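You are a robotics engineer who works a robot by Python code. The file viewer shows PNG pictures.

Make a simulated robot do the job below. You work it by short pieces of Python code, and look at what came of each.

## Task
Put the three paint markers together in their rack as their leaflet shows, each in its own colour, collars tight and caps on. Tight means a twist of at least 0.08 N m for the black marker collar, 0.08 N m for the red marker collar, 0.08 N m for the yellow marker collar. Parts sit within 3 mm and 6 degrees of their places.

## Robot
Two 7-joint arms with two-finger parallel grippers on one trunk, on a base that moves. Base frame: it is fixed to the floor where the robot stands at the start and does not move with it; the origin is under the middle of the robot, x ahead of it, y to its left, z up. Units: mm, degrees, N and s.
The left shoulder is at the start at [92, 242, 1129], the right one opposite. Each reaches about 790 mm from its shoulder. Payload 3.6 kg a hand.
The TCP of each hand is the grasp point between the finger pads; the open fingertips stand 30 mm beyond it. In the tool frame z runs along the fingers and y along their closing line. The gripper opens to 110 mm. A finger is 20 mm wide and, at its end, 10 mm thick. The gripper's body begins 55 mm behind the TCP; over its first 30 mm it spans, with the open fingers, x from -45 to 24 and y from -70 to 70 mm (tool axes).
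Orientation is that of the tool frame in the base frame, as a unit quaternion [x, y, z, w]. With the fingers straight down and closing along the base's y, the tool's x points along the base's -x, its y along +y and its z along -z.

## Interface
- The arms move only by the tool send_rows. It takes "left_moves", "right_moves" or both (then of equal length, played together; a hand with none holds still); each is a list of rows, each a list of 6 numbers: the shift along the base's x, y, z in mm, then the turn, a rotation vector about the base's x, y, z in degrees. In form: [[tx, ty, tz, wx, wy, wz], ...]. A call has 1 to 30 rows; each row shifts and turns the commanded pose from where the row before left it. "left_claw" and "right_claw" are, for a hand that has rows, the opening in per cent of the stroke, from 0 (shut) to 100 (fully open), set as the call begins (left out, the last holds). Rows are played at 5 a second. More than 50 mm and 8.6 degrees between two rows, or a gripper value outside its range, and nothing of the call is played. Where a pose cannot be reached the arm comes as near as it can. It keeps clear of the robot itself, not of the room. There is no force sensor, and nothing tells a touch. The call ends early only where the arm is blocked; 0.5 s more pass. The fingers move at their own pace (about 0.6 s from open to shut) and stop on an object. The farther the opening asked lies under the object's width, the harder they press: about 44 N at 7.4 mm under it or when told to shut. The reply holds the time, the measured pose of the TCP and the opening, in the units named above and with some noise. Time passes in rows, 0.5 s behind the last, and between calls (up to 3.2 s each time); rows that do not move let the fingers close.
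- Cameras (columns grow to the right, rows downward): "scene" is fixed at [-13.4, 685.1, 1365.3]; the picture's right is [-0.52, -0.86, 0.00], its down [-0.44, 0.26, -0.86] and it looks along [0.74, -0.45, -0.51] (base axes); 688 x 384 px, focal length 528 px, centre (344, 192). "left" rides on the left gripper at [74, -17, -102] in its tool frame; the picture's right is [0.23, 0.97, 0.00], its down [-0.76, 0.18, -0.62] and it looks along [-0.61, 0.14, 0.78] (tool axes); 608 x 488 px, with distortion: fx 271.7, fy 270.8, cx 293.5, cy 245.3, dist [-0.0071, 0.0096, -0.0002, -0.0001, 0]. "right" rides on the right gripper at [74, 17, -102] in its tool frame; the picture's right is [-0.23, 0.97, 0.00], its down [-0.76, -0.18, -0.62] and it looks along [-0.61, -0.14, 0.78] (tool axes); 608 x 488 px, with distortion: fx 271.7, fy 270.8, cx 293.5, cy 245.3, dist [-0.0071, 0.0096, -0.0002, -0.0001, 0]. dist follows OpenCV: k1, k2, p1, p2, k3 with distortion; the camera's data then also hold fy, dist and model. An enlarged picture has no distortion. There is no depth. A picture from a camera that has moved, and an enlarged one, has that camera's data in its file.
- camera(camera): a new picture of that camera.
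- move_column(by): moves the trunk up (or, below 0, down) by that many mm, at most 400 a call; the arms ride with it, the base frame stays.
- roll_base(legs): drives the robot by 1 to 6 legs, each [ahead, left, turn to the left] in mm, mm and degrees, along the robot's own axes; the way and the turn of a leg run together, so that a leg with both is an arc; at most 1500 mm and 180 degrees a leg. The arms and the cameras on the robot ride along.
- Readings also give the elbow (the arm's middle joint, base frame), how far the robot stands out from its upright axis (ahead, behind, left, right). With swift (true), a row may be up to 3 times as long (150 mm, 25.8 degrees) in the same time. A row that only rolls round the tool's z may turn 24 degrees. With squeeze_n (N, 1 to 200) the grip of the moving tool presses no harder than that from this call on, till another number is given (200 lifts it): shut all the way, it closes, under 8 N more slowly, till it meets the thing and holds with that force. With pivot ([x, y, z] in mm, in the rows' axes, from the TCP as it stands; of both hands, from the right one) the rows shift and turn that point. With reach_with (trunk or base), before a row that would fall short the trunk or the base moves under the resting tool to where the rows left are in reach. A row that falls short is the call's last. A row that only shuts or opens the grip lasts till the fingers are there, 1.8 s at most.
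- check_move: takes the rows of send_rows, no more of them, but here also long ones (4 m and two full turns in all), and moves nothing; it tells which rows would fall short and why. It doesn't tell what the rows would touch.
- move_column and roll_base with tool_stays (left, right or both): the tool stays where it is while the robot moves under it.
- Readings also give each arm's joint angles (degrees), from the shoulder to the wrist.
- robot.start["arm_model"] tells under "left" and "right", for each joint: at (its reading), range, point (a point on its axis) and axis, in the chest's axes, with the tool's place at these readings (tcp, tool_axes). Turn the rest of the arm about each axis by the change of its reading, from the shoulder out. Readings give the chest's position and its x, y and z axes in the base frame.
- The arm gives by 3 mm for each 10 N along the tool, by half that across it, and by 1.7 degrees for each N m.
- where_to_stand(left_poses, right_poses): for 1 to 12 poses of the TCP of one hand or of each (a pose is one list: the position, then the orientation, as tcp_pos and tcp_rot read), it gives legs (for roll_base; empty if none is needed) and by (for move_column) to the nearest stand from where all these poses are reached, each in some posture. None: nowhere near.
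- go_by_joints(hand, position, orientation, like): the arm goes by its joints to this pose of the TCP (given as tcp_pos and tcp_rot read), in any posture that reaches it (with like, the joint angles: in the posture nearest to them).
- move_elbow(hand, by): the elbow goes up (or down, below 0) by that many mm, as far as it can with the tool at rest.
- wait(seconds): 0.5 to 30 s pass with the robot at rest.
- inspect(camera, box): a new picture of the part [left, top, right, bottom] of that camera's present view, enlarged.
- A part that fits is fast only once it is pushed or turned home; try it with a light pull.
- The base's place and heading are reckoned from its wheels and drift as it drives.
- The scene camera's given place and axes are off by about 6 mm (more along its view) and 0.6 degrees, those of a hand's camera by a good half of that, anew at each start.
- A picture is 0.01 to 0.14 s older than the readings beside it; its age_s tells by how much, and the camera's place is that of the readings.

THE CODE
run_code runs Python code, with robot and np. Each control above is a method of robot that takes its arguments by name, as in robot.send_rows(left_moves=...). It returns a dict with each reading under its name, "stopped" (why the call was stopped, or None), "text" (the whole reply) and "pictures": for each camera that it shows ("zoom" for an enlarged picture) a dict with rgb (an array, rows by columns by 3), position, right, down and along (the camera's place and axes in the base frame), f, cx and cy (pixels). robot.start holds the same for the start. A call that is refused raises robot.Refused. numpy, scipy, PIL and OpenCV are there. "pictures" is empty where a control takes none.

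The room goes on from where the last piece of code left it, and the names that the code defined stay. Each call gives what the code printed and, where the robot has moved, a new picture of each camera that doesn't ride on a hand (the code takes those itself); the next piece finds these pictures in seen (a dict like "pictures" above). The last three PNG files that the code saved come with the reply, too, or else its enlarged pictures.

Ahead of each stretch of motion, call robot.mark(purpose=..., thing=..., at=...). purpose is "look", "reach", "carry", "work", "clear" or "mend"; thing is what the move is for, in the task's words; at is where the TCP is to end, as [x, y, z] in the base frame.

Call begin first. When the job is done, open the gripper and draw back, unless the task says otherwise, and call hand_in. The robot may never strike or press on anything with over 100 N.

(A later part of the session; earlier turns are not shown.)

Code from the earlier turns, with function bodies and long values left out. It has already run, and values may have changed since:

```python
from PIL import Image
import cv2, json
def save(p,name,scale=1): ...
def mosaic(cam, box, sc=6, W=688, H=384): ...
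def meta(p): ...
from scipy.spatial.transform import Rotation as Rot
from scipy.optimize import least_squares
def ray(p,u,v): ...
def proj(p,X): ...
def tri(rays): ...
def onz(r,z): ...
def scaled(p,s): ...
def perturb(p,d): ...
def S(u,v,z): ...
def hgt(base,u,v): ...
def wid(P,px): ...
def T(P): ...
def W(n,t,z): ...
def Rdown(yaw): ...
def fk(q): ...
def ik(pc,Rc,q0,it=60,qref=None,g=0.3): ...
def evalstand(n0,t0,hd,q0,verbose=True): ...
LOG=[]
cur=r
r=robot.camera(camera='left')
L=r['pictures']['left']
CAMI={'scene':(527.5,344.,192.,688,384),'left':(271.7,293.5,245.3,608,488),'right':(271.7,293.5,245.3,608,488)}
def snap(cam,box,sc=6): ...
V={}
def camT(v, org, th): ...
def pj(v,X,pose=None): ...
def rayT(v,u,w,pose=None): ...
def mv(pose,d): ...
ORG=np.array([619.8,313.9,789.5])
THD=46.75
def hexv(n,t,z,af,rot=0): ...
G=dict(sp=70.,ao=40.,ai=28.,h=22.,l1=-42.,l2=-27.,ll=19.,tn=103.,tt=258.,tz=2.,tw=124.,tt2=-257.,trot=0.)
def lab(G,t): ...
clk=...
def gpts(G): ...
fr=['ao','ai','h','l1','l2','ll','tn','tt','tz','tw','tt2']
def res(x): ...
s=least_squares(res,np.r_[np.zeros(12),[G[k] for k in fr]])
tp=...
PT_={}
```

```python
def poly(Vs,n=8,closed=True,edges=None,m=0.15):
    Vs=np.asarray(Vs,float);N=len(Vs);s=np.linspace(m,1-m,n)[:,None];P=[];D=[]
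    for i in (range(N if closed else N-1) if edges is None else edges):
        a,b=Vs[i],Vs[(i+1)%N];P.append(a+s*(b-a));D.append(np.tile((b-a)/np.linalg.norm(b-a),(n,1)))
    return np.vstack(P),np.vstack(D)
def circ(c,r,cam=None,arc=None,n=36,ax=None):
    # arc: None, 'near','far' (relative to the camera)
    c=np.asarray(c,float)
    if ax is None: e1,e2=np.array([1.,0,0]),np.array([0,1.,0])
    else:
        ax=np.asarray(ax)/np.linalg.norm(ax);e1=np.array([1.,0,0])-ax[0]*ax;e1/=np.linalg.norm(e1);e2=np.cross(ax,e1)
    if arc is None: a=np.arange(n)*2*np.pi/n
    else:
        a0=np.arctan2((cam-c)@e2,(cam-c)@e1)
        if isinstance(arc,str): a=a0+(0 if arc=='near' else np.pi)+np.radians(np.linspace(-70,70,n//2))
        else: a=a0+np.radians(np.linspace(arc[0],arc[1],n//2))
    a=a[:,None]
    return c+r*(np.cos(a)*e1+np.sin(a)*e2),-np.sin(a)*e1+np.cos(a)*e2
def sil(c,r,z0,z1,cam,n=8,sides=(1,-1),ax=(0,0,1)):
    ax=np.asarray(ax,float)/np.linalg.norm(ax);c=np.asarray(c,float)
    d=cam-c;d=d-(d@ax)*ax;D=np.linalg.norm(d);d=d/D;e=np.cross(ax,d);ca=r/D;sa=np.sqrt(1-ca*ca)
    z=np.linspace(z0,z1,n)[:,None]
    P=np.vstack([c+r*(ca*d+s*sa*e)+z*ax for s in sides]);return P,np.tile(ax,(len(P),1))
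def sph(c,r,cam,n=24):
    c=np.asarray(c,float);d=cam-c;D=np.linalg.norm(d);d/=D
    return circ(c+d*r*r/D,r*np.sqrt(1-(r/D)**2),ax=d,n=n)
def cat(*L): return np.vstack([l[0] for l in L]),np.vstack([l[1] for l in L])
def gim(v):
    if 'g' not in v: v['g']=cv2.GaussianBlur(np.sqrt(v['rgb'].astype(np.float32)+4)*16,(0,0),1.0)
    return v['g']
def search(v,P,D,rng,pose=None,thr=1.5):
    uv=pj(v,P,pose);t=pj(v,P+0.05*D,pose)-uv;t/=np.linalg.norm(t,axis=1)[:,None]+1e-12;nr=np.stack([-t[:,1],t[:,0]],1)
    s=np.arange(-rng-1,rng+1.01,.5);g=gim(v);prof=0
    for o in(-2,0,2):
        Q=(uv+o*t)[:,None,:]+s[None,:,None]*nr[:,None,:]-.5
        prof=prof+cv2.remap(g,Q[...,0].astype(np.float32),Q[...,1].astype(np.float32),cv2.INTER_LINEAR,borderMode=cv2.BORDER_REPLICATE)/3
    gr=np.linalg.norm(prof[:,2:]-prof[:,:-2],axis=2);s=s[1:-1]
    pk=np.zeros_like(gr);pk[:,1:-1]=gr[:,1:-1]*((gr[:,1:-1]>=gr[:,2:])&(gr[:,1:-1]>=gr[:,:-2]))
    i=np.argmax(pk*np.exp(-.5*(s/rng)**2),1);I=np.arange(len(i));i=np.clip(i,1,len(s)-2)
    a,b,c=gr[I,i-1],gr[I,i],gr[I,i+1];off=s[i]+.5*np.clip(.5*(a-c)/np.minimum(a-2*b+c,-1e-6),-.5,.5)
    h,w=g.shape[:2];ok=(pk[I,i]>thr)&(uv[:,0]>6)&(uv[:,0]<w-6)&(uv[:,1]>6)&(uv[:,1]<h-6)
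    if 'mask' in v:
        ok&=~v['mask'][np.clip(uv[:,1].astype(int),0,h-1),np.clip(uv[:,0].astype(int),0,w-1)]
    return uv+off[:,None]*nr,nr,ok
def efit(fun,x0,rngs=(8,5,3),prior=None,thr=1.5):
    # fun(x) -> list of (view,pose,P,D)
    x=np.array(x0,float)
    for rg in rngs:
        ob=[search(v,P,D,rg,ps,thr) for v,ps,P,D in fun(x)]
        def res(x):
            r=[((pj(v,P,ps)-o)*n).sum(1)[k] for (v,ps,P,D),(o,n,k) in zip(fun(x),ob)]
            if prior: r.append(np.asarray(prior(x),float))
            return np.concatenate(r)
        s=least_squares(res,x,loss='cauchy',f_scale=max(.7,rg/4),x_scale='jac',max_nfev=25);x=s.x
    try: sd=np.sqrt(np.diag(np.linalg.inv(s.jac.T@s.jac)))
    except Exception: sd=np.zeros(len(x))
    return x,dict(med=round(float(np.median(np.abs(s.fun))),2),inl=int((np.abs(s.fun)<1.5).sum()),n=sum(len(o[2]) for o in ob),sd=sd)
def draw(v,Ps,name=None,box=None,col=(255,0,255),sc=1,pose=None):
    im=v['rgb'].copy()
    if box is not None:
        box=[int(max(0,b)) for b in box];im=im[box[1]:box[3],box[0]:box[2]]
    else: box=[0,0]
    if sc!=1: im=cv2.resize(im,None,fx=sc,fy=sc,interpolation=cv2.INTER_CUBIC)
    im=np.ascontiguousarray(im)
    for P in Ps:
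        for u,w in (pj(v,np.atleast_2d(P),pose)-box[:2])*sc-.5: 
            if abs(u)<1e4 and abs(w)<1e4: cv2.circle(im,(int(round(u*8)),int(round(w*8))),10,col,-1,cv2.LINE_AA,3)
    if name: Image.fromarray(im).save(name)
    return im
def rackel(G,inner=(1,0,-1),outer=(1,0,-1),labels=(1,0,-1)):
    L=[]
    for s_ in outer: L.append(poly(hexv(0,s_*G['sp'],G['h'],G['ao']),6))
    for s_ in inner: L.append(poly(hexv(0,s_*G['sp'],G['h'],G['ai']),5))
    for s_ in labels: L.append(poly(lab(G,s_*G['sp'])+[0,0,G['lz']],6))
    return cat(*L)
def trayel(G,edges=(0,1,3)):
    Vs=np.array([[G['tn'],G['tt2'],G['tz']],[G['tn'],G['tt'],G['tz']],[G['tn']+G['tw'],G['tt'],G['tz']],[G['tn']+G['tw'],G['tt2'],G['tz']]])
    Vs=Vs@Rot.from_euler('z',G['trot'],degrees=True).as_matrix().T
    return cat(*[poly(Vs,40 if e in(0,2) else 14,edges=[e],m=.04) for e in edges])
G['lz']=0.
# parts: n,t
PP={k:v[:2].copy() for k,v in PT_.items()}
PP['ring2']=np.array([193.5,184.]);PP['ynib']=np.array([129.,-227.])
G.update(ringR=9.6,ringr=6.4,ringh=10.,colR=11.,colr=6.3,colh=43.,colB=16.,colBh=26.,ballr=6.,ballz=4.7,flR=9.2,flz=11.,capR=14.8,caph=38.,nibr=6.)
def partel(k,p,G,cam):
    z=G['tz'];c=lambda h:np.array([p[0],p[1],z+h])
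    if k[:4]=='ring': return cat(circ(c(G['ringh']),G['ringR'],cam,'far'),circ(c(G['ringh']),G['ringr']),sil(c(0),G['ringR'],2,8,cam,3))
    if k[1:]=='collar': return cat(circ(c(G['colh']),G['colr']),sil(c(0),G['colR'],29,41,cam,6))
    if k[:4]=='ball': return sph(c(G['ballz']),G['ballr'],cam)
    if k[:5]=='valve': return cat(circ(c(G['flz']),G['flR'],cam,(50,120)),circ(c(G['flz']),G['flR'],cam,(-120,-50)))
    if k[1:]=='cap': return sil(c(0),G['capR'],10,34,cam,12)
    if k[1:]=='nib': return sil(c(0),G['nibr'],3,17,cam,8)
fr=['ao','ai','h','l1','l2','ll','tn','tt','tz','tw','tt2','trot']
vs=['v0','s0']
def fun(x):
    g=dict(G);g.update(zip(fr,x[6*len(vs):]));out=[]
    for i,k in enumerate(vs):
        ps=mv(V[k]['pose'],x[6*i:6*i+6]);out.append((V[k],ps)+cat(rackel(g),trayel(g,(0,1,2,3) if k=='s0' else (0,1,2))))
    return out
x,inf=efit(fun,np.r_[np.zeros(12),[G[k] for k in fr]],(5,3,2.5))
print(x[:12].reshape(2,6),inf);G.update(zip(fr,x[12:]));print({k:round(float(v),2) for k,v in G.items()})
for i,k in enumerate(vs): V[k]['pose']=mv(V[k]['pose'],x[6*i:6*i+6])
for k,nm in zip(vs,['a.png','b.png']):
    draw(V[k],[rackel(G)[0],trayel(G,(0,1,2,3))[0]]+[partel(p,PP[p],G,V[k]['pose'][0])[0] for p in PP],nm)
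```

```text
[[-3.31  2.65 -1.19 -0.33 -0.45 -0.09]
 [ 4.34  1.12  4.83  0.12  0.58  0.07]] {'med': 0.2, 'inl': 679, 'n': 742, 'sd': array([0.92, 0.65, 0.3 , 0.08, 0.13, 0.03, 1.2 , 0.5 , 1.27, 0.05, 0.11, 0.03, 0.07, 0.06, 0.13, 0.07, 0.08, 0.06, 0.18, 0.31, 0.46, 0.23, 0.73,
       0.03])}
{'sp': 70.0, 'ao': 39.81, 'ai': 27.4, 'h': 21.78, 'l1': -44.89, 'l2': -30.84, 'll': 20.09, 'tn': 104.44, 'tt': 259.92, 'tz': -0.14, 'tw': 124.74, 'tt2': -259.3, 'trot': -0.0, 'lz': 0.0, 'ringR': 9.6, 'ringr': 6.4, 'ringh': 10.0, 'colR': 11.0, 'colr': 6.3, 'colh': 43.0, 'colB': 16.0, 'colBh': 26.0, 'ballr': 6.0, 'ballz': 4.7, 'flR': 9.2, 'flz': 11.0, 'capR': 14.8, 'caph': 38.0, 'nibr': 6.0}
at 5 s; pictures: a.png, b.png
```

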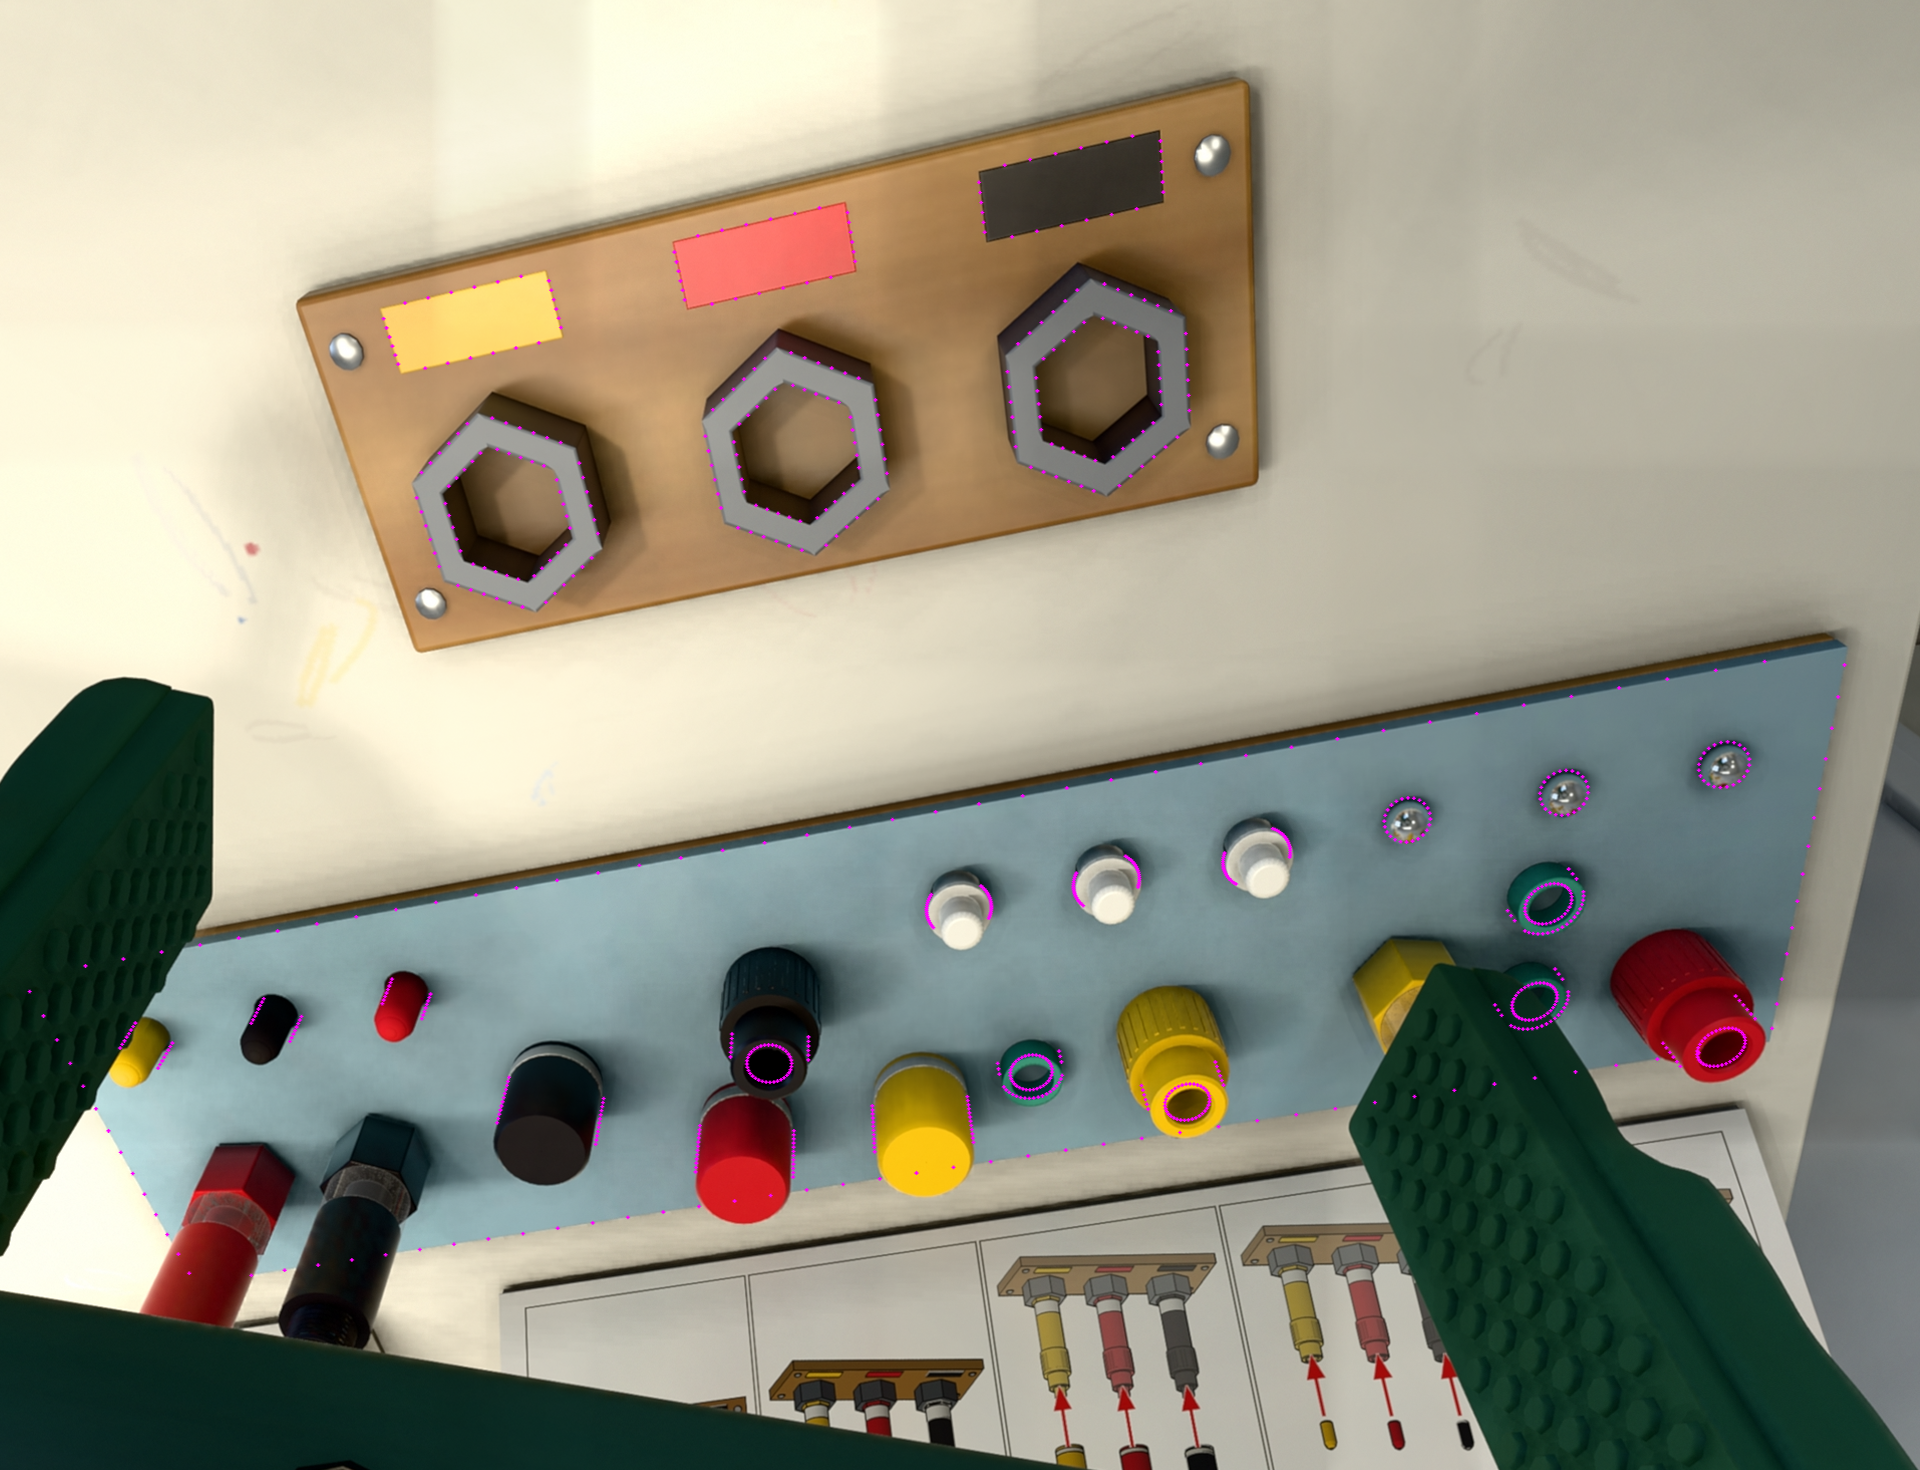

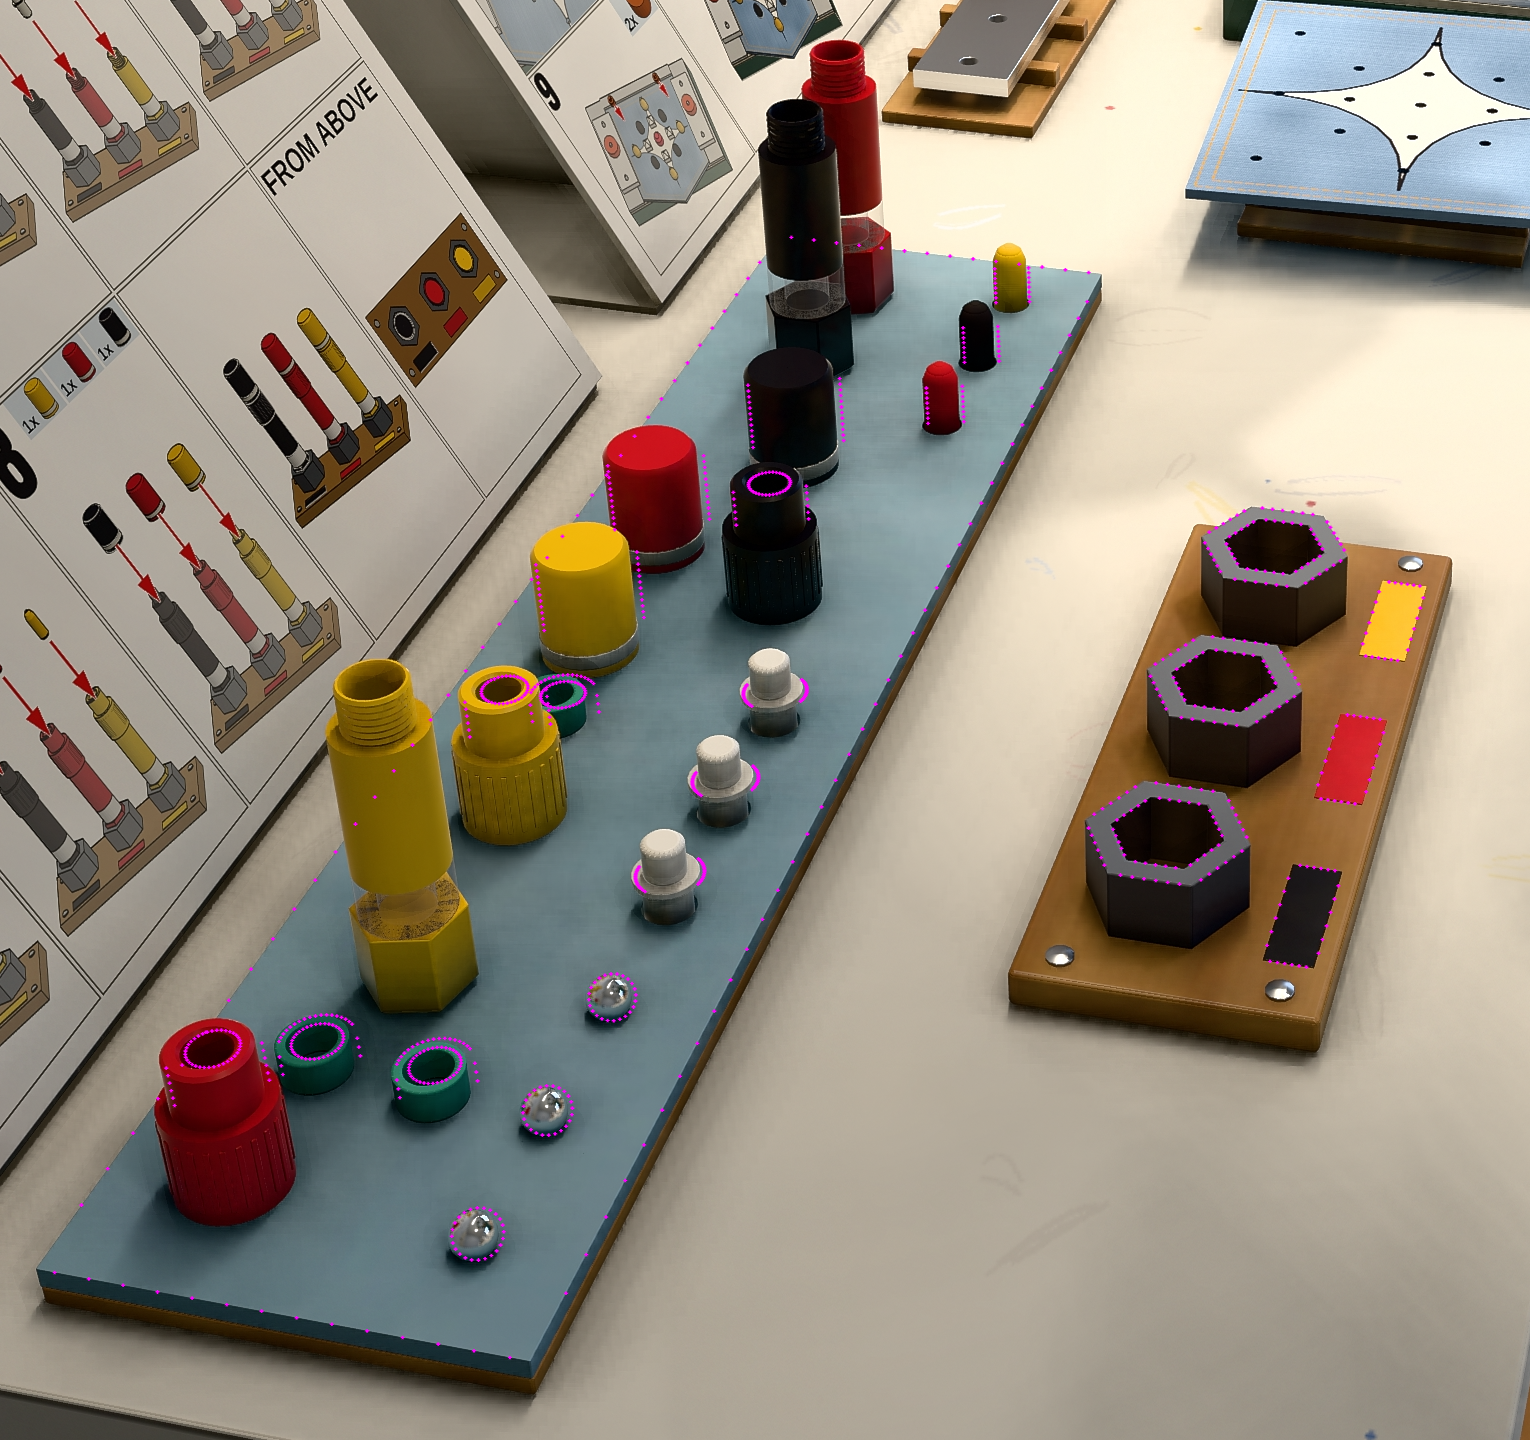

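```python
# masks for v0 (fingers, body)
def setmask(v,polys):
    m=np.zeros(v['rgb'].shape[:2],np.uint8)
    for p in polys: cv2.fillPoly(m,[np.int32(p)],1)
    v['mask']=cv2.dilate(m,np.ones((9,9),np.uint8))>0
setmask(V['v0'],[[(0,770),(110,675),(215,695),(215,900),(0,1265)],[(0,1288),(1040,1470),(0,1470)],[(1440,962),(1345,1130),(1500,1470),(1920,1470),(1710,1175),(1620,1135),(1530,985)]])
for k,(a,b) in tp.items(): PP[k]=tri([rayT(V['s0'],*a),rayT(V['v0'],*b)])[0][:2]
PP['ring2']=onz(rayT(V['s0'],312,1040),10)[:2];PP['ynib']=onz(rayT(V['s0'],1009,248),24)[:2]
def fitgroup(keys,dims,vs,rngs=(5,3,2.5)):
    def fun(x):
        g=dict(G);g.update(zip(dims,x[2*len(keys):]))
        return [(V[v],V[v]['pose'])+cat(*[partel(k,x[2*i:2*i+2],g,V[v]['pose'][0]) for i,k in enumerate(keys)]) for v in vs]
    x,inf=efit(fun,np.r_[np.concatenate([PP[k] for k in keys]),[G[d] for d in dims]],rngs)
    for i,k in enumerate(keys): PP[k]=x[2*i:2*i+2]
    G.update(zip(dims,x[2*len(keys):]))
    print({k:PP[k].round(2).tolist() for k in keys},{d:round(float(G[d]),2) for d in dims},inf['med'],inf['inl'],inf['n'])
vs=['v0','s0']
fitgroup(['ring1','ring2','ring3'],['ringR','ringr','ringh'],vs)
fitgroup(['rcollar','ycollar','kcollar'],['colR','colr','colh'],vs)
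fitgroup(['ball1','ball2','ball3'],['ballr','ballz'],vs)
fitgroup(['valve1','valve2','valve3'],['flR','flz'],vs)
fitgroup(['rcap','ycap','kcap'],['capR'],vs)
fitgroup(['rnib','ynib','knib'],['nibr'],vs)
# barrels
G.update(bR=13.5,bH=98.,bnr=8.3,bnR=10.,bhex=26.,bhh=24.,bsh=83.)
for k,uv in[('ybarrel',(372,680)),('kbarrel',(795,113)),('rbarrel',(838,52))]:
    PP[k]=onz(rayT(V['s0'],*uv),98)[:2];print(k,PP[k])
for k,v,uvs in[('ybarrel','s0',[(374,1009),(441,1011),(478,972)]),('ybarrel','v0',[(1393,937),(1441,939),(1354,975)]),('kbarrel','v0',[(367,1114),(413,1123),(336,1143)]),('rbarrel','v0',[(219,1144),(265,1144),(293,1175)]),('rbarrel','s0',[(874,311),(893,293)])]:
    print(k,v,[onz(rayT(V[v],*uv),0)[:2] for uv in uvs])
a=draw(V['s0'],[],box=[320,640,620,1030],sc=3);b=draw(V['s0'],[],box=[720,20,1020,410],sc=3)
Image.fromarray(np.hstack([a,(255*(b/255.)**.6).astype(np.uint8)])).save('a.png')
```

```text
{'ring1': [162.13, 186.45], 'ring2': [194.98, 184.14], 'ring3': [190.58, 35.14]} {'ringR': 9.15, 'ringr': 6.4, 'ringh': 10.03} 0.19 261 360
{'rcollar': [196.9, 224.0], 'ycollar': [187.76, 77.14], 'kcollar': [151.55, -38.17]} {'colR': 11.08, 'colr': 6.17, 'colh': 43.08} 0.26 268 288
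{'ball1': [130.94, 231.2], 'ball2': [130.89, 189.24], 'ball3': [130.84, 147.24]} {'ballr': 5.54, 'ballz': 4.24} 0.44 127 144
{'valve1': [130.9, 104.94], 'valve2': [130.9, 63.0], 'valve3': [130.88, 21.03]} {'flR': 9.16, 'flz': 11.87} 0.14 212 216
{'rcap': [196.84, -55.84], 'ycap': [196.76, 0.19], 'kcap': [170.85, -111.35]} {'capR': 14.25} 0.14 144 144
{'rnib': [130.93, -146.79], 'ynib': [130.85, -230.55], 'knib': [130.89, -188.72]} {'nibr': 5.82} 0.14 86 96
ybarrel [183.94 147.03]
kbarrel [ 186.28 -173.7 ]
rbarrel [ 187.48 -221.67]
ybarrel s0 [array([190.83, 160.33]), array([173.57, 157.13]), array([170.4 , 141.15])]
ybarrel v0 [array([169.5 , 145.25]), array([172.89, 159.14]), array([180.41, 134.13])]
kbarrel v0 [array([ 172.01, -174.81]), array([ 178.2 , -161.54]), array([ 180.99, -188.8 ])]
rbarrel v0 [array([ 174.09, -226.3 ]), array([ 176.95, -211.61]), array([ 190.63, -207.53])]
rbarrel s0 [array([ 177.08, -214.08]), array([ 174.44, -228.04])]
at 5 s; pictures: a.png
```

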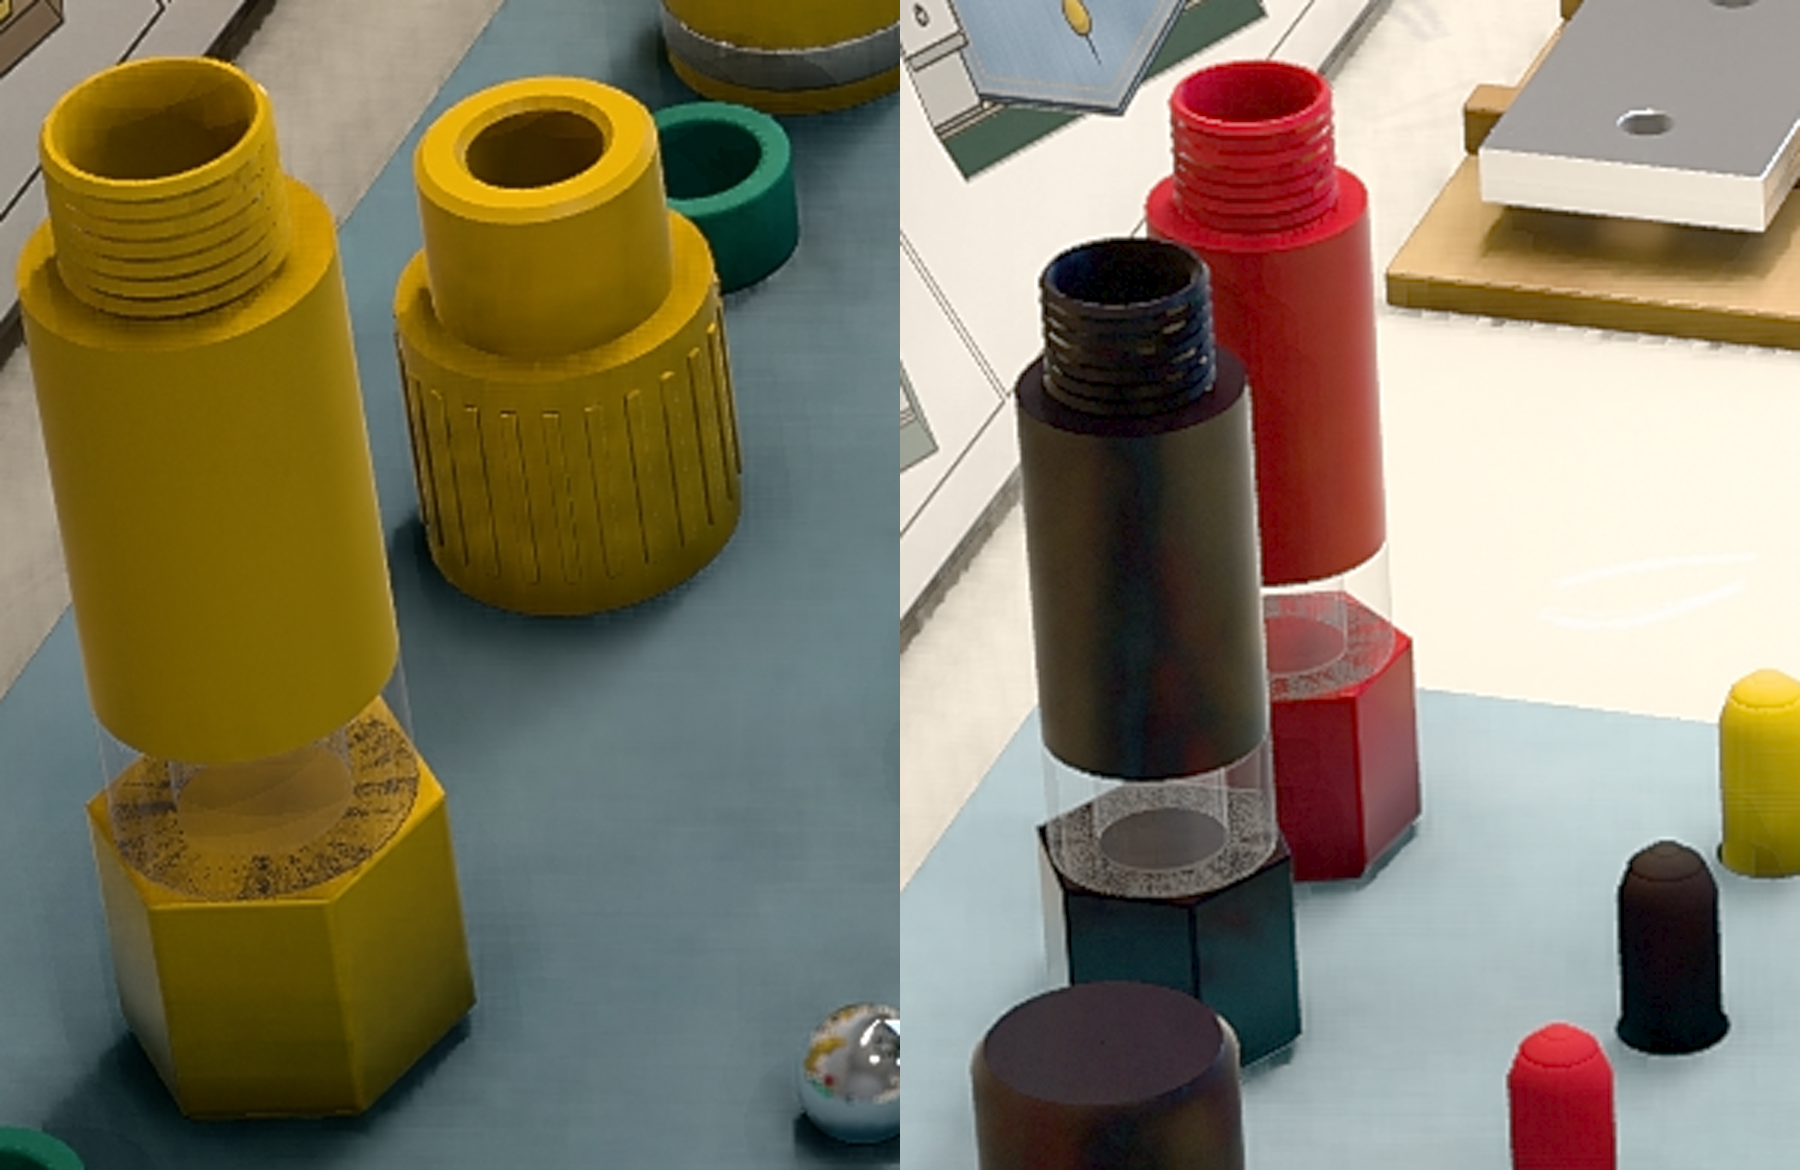

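```python
def hexel(n,t,z0,z1,af,rot,cam,top=True,bottom=True,vert=True):
    A=hexv(n,t,z0,af,rot);B=hexv(n,t,z1,af,rot);L=[]
    vis=[]
    for i in range(6):
        a=np.radians(rot+60*i+30);nr=np.array([np.cos(a),np.sin(a),0]);d=cam-(A[i]+A[(i+1)%6])/2
        vis.append(nr@d>0)
    return vis,A,B
def barrelel(p,rot,G,cam,vis,z=0,top=True):
    A=hexv(p[0],p[1],z,G['bhex'],rot);B=hexv(p[0],p[1],z+G['bhh'],G['bhex'],rot);L=[]
    for i in range(6):
        if vis[i]: L+=[poly(A,5,edges=[i]),poly(B,4,edges=[i])]
        if vis[i] or vis[i-1]: L.append(poly([A[i],B[i]],6,closed=False))
    c=lambda h:np.array([p[0],p[1],z+h])
    L.append(sil(c(0),G['bR'],42,72,cam,10))
    if top: L+=[circ(c(G['bH']),G['bnr']),circ(c(G['bsh']),G['bR'],cam,'near')]
    return cat(*L)
BR={'ybarrel':12.,'kbarrel':4.,'rbarrel':21.}
G.update(bR=13.,bnr=8.1,bH=97.,bsh=82.)
keys=list(BR)
# start values from clicked corners
for k,v,uvs,idx in[('ybarrel','s0',[(381.5,1011),(441,1011),(478,974)],[1,2,3]),('kbarrel','v0',[(413,1123),(367,1114),(336,1143)],[2,3,4]),('rbarrel','v0',[(293,1175),(265,1144),(219,1144)],[1,2,3])]:
    Q=np.array([onz(rayT(V[v],*uv),0)[:2] for uv in uvs])
    s=least_squares(lambda x:(hexv(x[0],x[1],0,26,x[2])[idx,:2]-Q).ravel(),[*PP[k],10]);print(k,s.x,s.fun);BR[k]=s.x[2]
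    PP[k]=s.x[:2]
for k,uv in[('ybarrel',(372,680)),('kbarrel',(795,113)),('rbarrel',(838,52))]:
    o,d=rayT(V['s0'],*uv);t=((PP[k]-o[:2])@d[:2])/(d[:2]@d[:2]);print(o+t*d)
vis={(k,v):hexel(*PP[k],0,24,26,BR[k],V[v]['pose'][0])[0] for k in keys for v in vs}
dims=['bR','bH','bnr','bhex','bhh','bsh']
def fun(x):
    g=dict(G);g.update(zip(dims,x[9:]))
    return [(V[v],V[v]['pose'])+cat(*[barrelel(x[3*i:3*i+2],x[3*i+2],g,V[v]['pose'][0],vis[k,v],top=v=='s0') for i,k in enumerate(keys)]) for v in vs]
x,inf=efit(fun,np.r_[np.concatenate([[*PP[k],BR[k]] for k in keys]),[G[d] for d in dims]],(7,5,3,2.5))
print(x,inf)
F=fun(x)
a=draw(V['s0'],[F[1][2]],box=[320,640,520,1030],sc=2.5);b=draw(V['s0'],[F[1][2]],box=[720,20,920,410],sc=2.5);c=draw(V['v0'],[F[0][2]],box=[130,1020,450,1410],sc=2.5)
Image.fromarray(np.hstack([a,b,c])).save('a.png')
```

```text
ybarrel [184.52 146.15  15.22] [-0.25  0.07  0.3  -0.41 -0.05  0.34]
kbarrel [ 187.03 -174.17    5.03] [ 0.22 -0.34  0.07 -0.67 -0.29  1.02]
rbarrel [ 188.03 -221.8    18.3 ] [ 0.44  0.42 -0.13 -0.21 -0.31 -0.22]
[184.48 146.12  97.25]
[ 186.54 -174.36   97.65]
[ 187.58 -221.97   97.85]
[ 183.43  148.17   14.67  186.51 -173.84    1.82  187.69 -220.85   22.52   12.74   99.01    8.18   26.39   25.84   84.67] {'med': 0.34, 'inl': 455, 'n': 573, 'sd': array([0.05, 0.08, 0.44, 0.08, 0.09, 0.65, 0.08, 0.11, 0.45, 0.04, 0.06, 0.05, 0.09, 0.16, 0.08])}
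at 5 s; pictures: a.png
```

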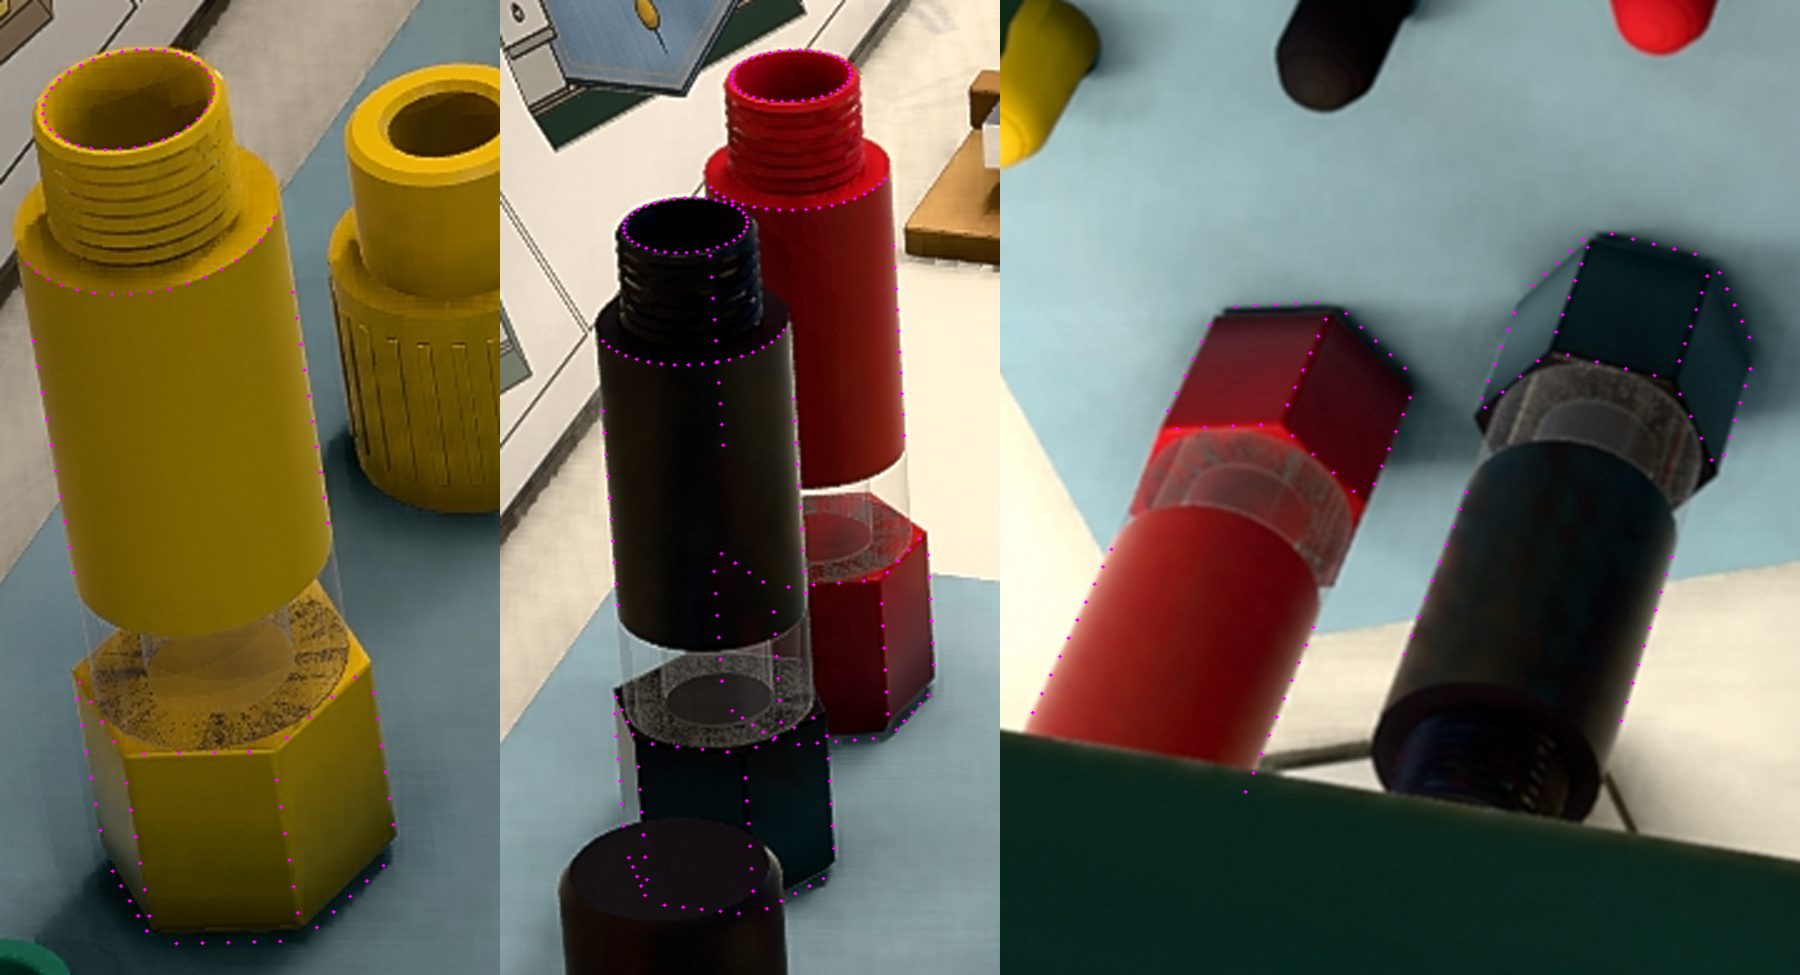

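```python
for i,k in enumerate(keys): PP[k]=x[3*i:3*i+2];BR[k]=x[3*i+2]
G.update(zip(dims,x[9:]))
def nominal(v):
    Rt=Rot.from_quat(v['rot']).as_matrix();R=Rot.from_matrix(np.stack([v['right'],v['down'],v['along']],1)).as_matrix()
    return Rt.T@(v['position']-v['tcp']),Rt.T@R
print(nominal(V['v0'])[0],np.round(nominal(V['v0'])[1].T,4).tolist())
Rn=np.array([[0.2278,0.9737,0],[-0.7619,0.1782,-0.6227],[-0.6063,0.1418,0.7825]]).T
Rn=Rot.from_matrix(Rn).as_matrix()
HE=(np.array([74.,-17.3,-101.5]),Rn)   # camera in tool frame
def padel(gap,w=10,zt=30,z0=-25):
    L=[]
    for s_ in(1,-1):
        y=s_*gap/2
        L+=[poly([[w,y,z0],[w,y,zt]],14,closed=False,m=.06),poly([[-w,y,z0],[-w,y,zt]],14,closed=False,m=.06),poly([[-w,y,zt],[w,y,zt]],8,closed=False)]
    return cat(*L)
v=V['v0f']=snap('left',[90,140,500,330],5)
draw(v,[padel(110)[0]],'a.png',pose=HE)
V['s0f']=snap('scene',[300,0,420,130],6)
V['s0f']['pose']=V['s0']['pose']
def toolpose(cp,HE):  # tool pose in table frame from the camera pose
    R=cp[1]@HE[1].T;return cp[0]-R@HE[0],R
tp_,tR=toolpose(V['v0']['pose'],HE);print(tp_,Rot.from_matrix(tR@Rot.from_quat([0,1,0,0]).as_matrix().T).as_rotvec(degrees=True))
draw(V['s0f'],[padel(110)[0]@tR.T+tp_],'b.png',sc=2)
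```

```text
[  74.94  -17.65 -100.64] [[0.2278, 0.9737, -0.0017], [-0.7616, 0.177, -0.6234], [-0.6068, 0.1433, 0.7819]]
[-21.54   6.71 324.88] [ -0.27   0.31 -24.38]
at 5 s; pictures: b.png
```

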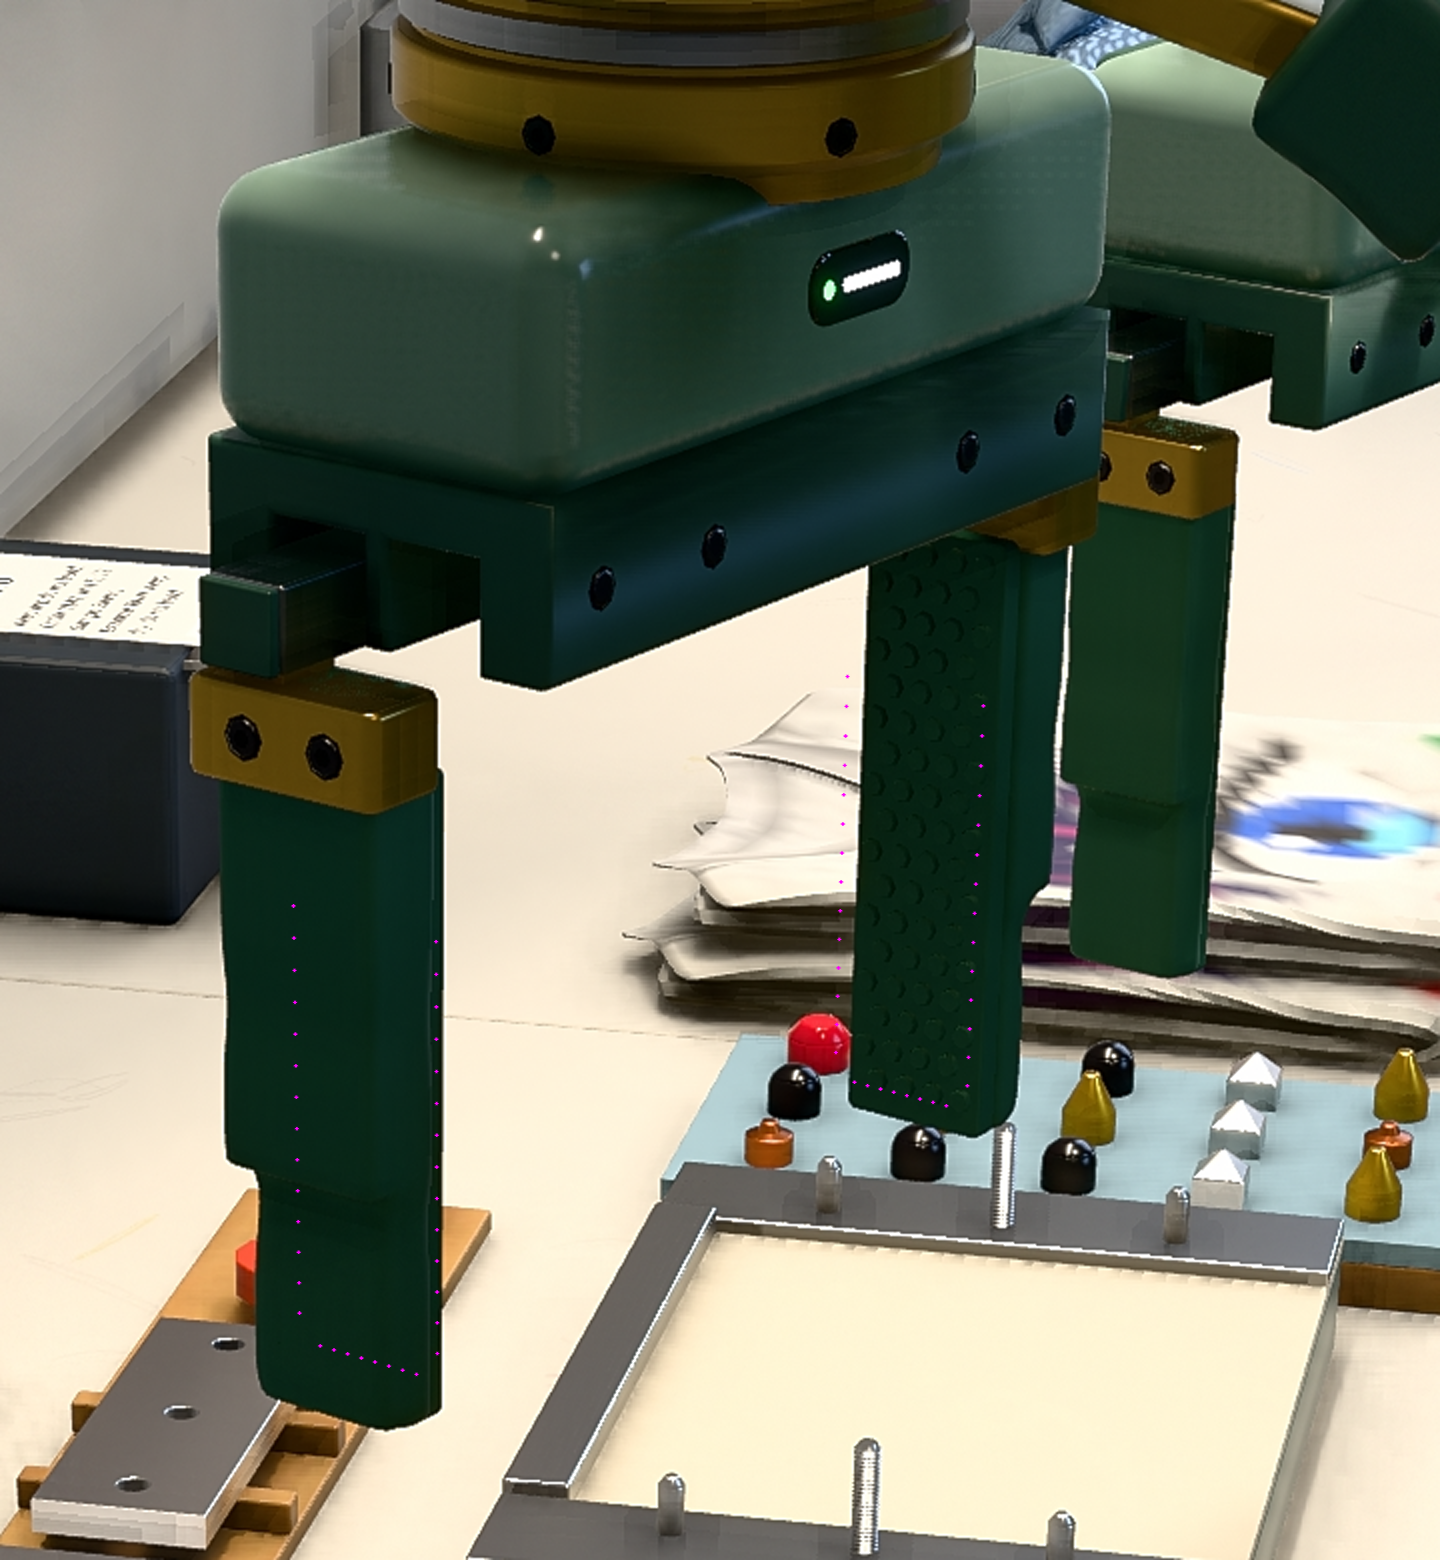

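View /workdir/runs/start0/a.png

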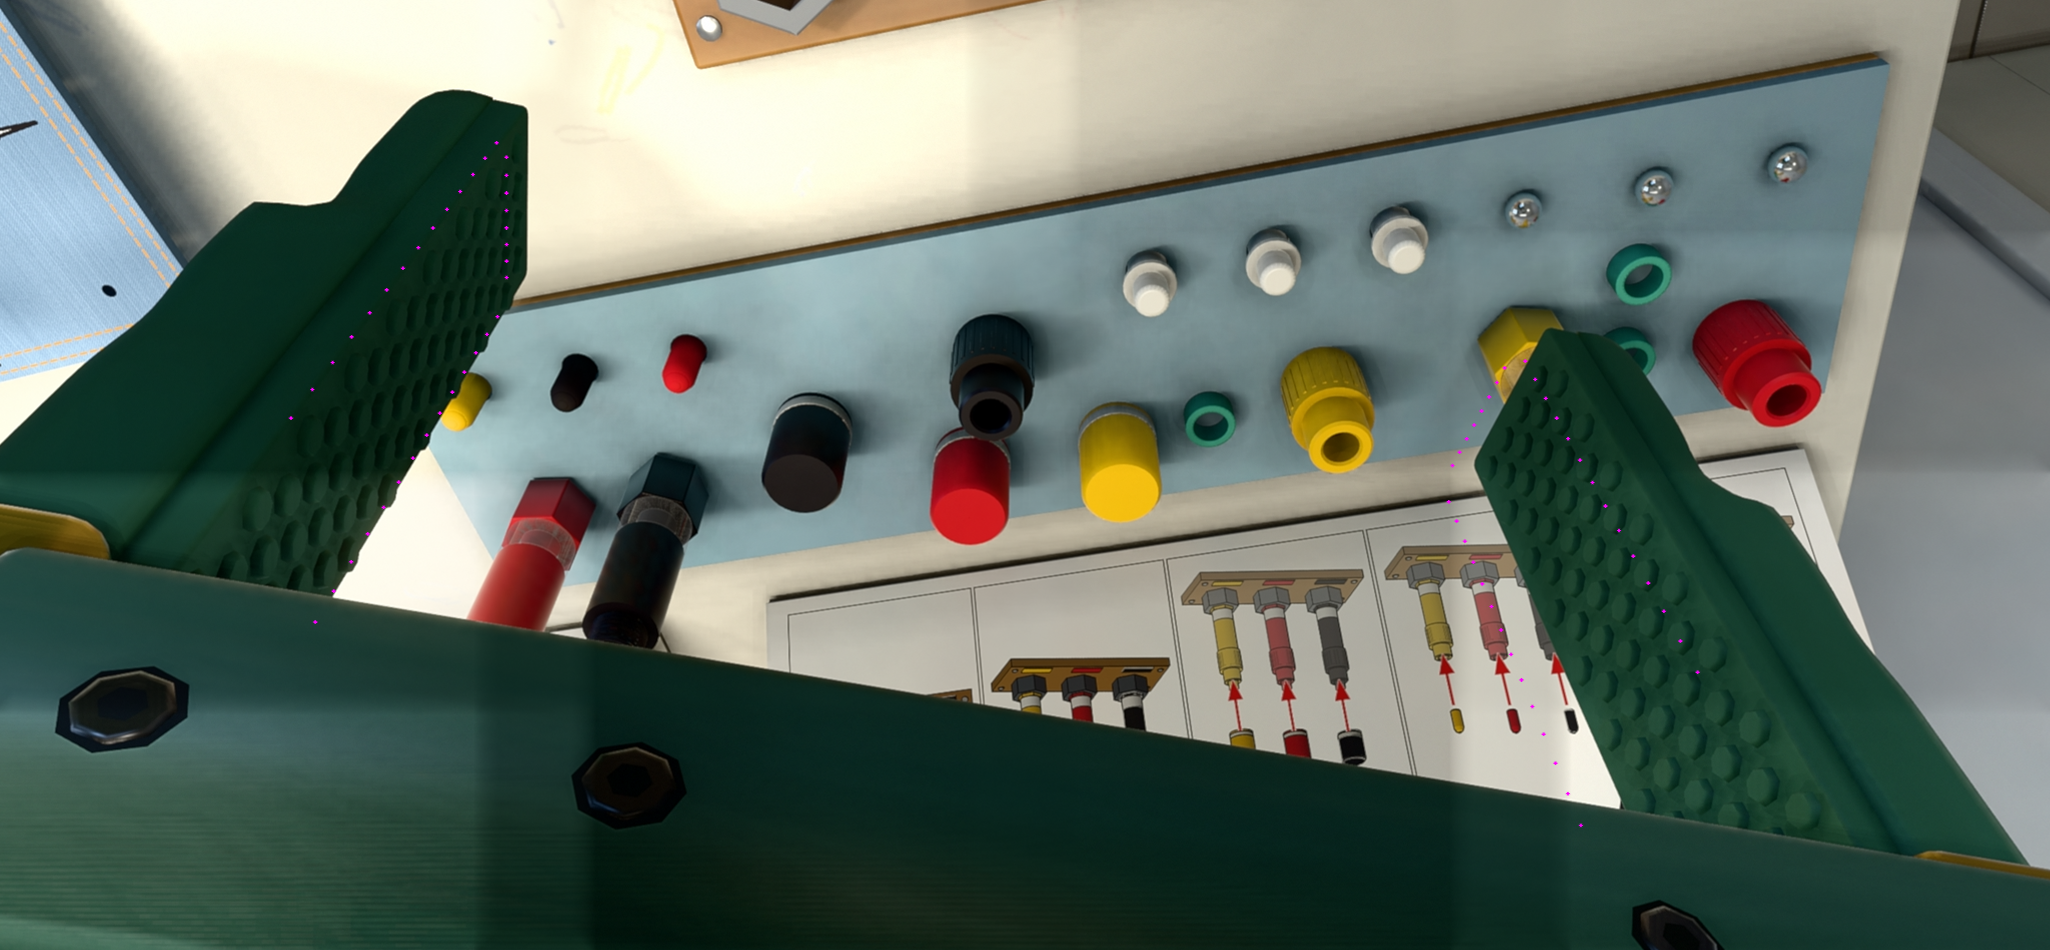

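```python
v=V['v0f']
c4=np.array([[10,-55,30],[-10,-55,30],[10,55,30],[-10,55,30.]]);u4=np.array([(527,104),(527,274),(1550,326),(1473,463)])
s=least_squares(lambda d:np.r_[(pj(v,c4,mv(HE,d))-u4).ravel(),d[3:]*10],np.zeros(6));print(s.x,s.fun)
HE1=mv(HE,s.x)
def fing_hand(gap,w=10,zt=30,dy=0,z0=-12):
    L=[]
    for s_ in(1,-1):
        y=s_*(gap/2+dy)
        L+=[poly([[-w,y,z0],[-w,y,zt]],20,closed=False,m=.07),poly([[-w,y,zt],[w,y,zt]],10,closed=False)]
    return cat(*L)
def fing_scene(gap,w=10,zt=30,dy=0):
    y=gap/2+dy
    return cat(poly([[-w,-y,-35],[-w,-y,zt]],14,closed=False,m=.07),poly([[-w,-y,zt],[w,-y,zt]],8,closed=False),poly([[w,y,-35],[w,y,zt]],14,closed=False,m=.07))
Rd=Rot.from_quat([0,1,0,0]).as_matrix()
def fun(x):
    he=mv(HE1,x[:6]);out=[(V['v0f'],he)+fing_hand(110,x[6],30,x[7])]
    cp=mv(V['v0']['pose'],x[8:14]);sp=mv(V['s0']['pose'],x[14:20])
    p,R=toolpose(cp,he);P,D=fing_scene(110,x[6],30,x[7])
    out.append((V['s0f'],sp,P@R.T+p,D@R.T))
    out.append((V['v0'],cp)+cat(rackel(G),trayel(G,(0,1,2))));out.append((V['s0'],sp)+cat(rackel(G),trayel(G,(0,1,2,3))))
    return out
def prior(x):
    p,R=toolpose(mv(V['v0']['pose'],x[8:14]),mv(HE1,x[:6]))
    return np.r_[np.degrees(R[:2,2])/.15,(x[6]-10)/.3,x[7]/.5]*.7
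x,inf=efit(fun,np.r_[np.zeros(6),10,0,np.zeros(12)],(9,5,3,2.5),prior)
print(x,inf,prior(x));he=mv(HE1,x[:6]);print(he[0],Rot.from_matrix(he[1]@HE[1].T).as_rotvec(degrees=True))
F=fun(x)
a=draw(V['v0f'],[padel(110+2*x[7],x[6])[0]],pose=he)
b=draw(V['s0f'],[F[1][2]],pose=F[1][1],box=[80,250,580,730],sc=2)
Image.fromarray(np.hstack([a[60:860,200:650],a[60:860,1400:1800],b[160:960]])).save('a.png')
```

```text
[-3.38 -2.07  0.33  0.03 -0.1   0.01] [ 1.25 -2.96 -0.37  3.48  0.01 -2.95 -1.11  2.91  0.3  -0.99  0.12]
[-0.13  1.16  0.31  0.29  0.27  0.19  8.81 -0.39  0.36  0.06  0.25 -0.01  0.05 -0.   -0.19 -0.05 -0.07  0.   -0.01  0.  ] {'med': 0.23, 'inl': 770, 'n': 838, 'sd': array([0.29, 0.39, 0.29, 0.09, 0.12, 0.11, 0.18, 0.11, 0.17, 0.23, 0.15, 0.03, 0.02, 0.02, 0.33, 0.22, 0.4 , 0.02, 0.02, 0.02])} [-0.57  0.06 -2.79 -0.54]
[  70.5   -18.21 -100.86] [0.32 0.17 0.21]
at 5 s; pictures: a.png
```

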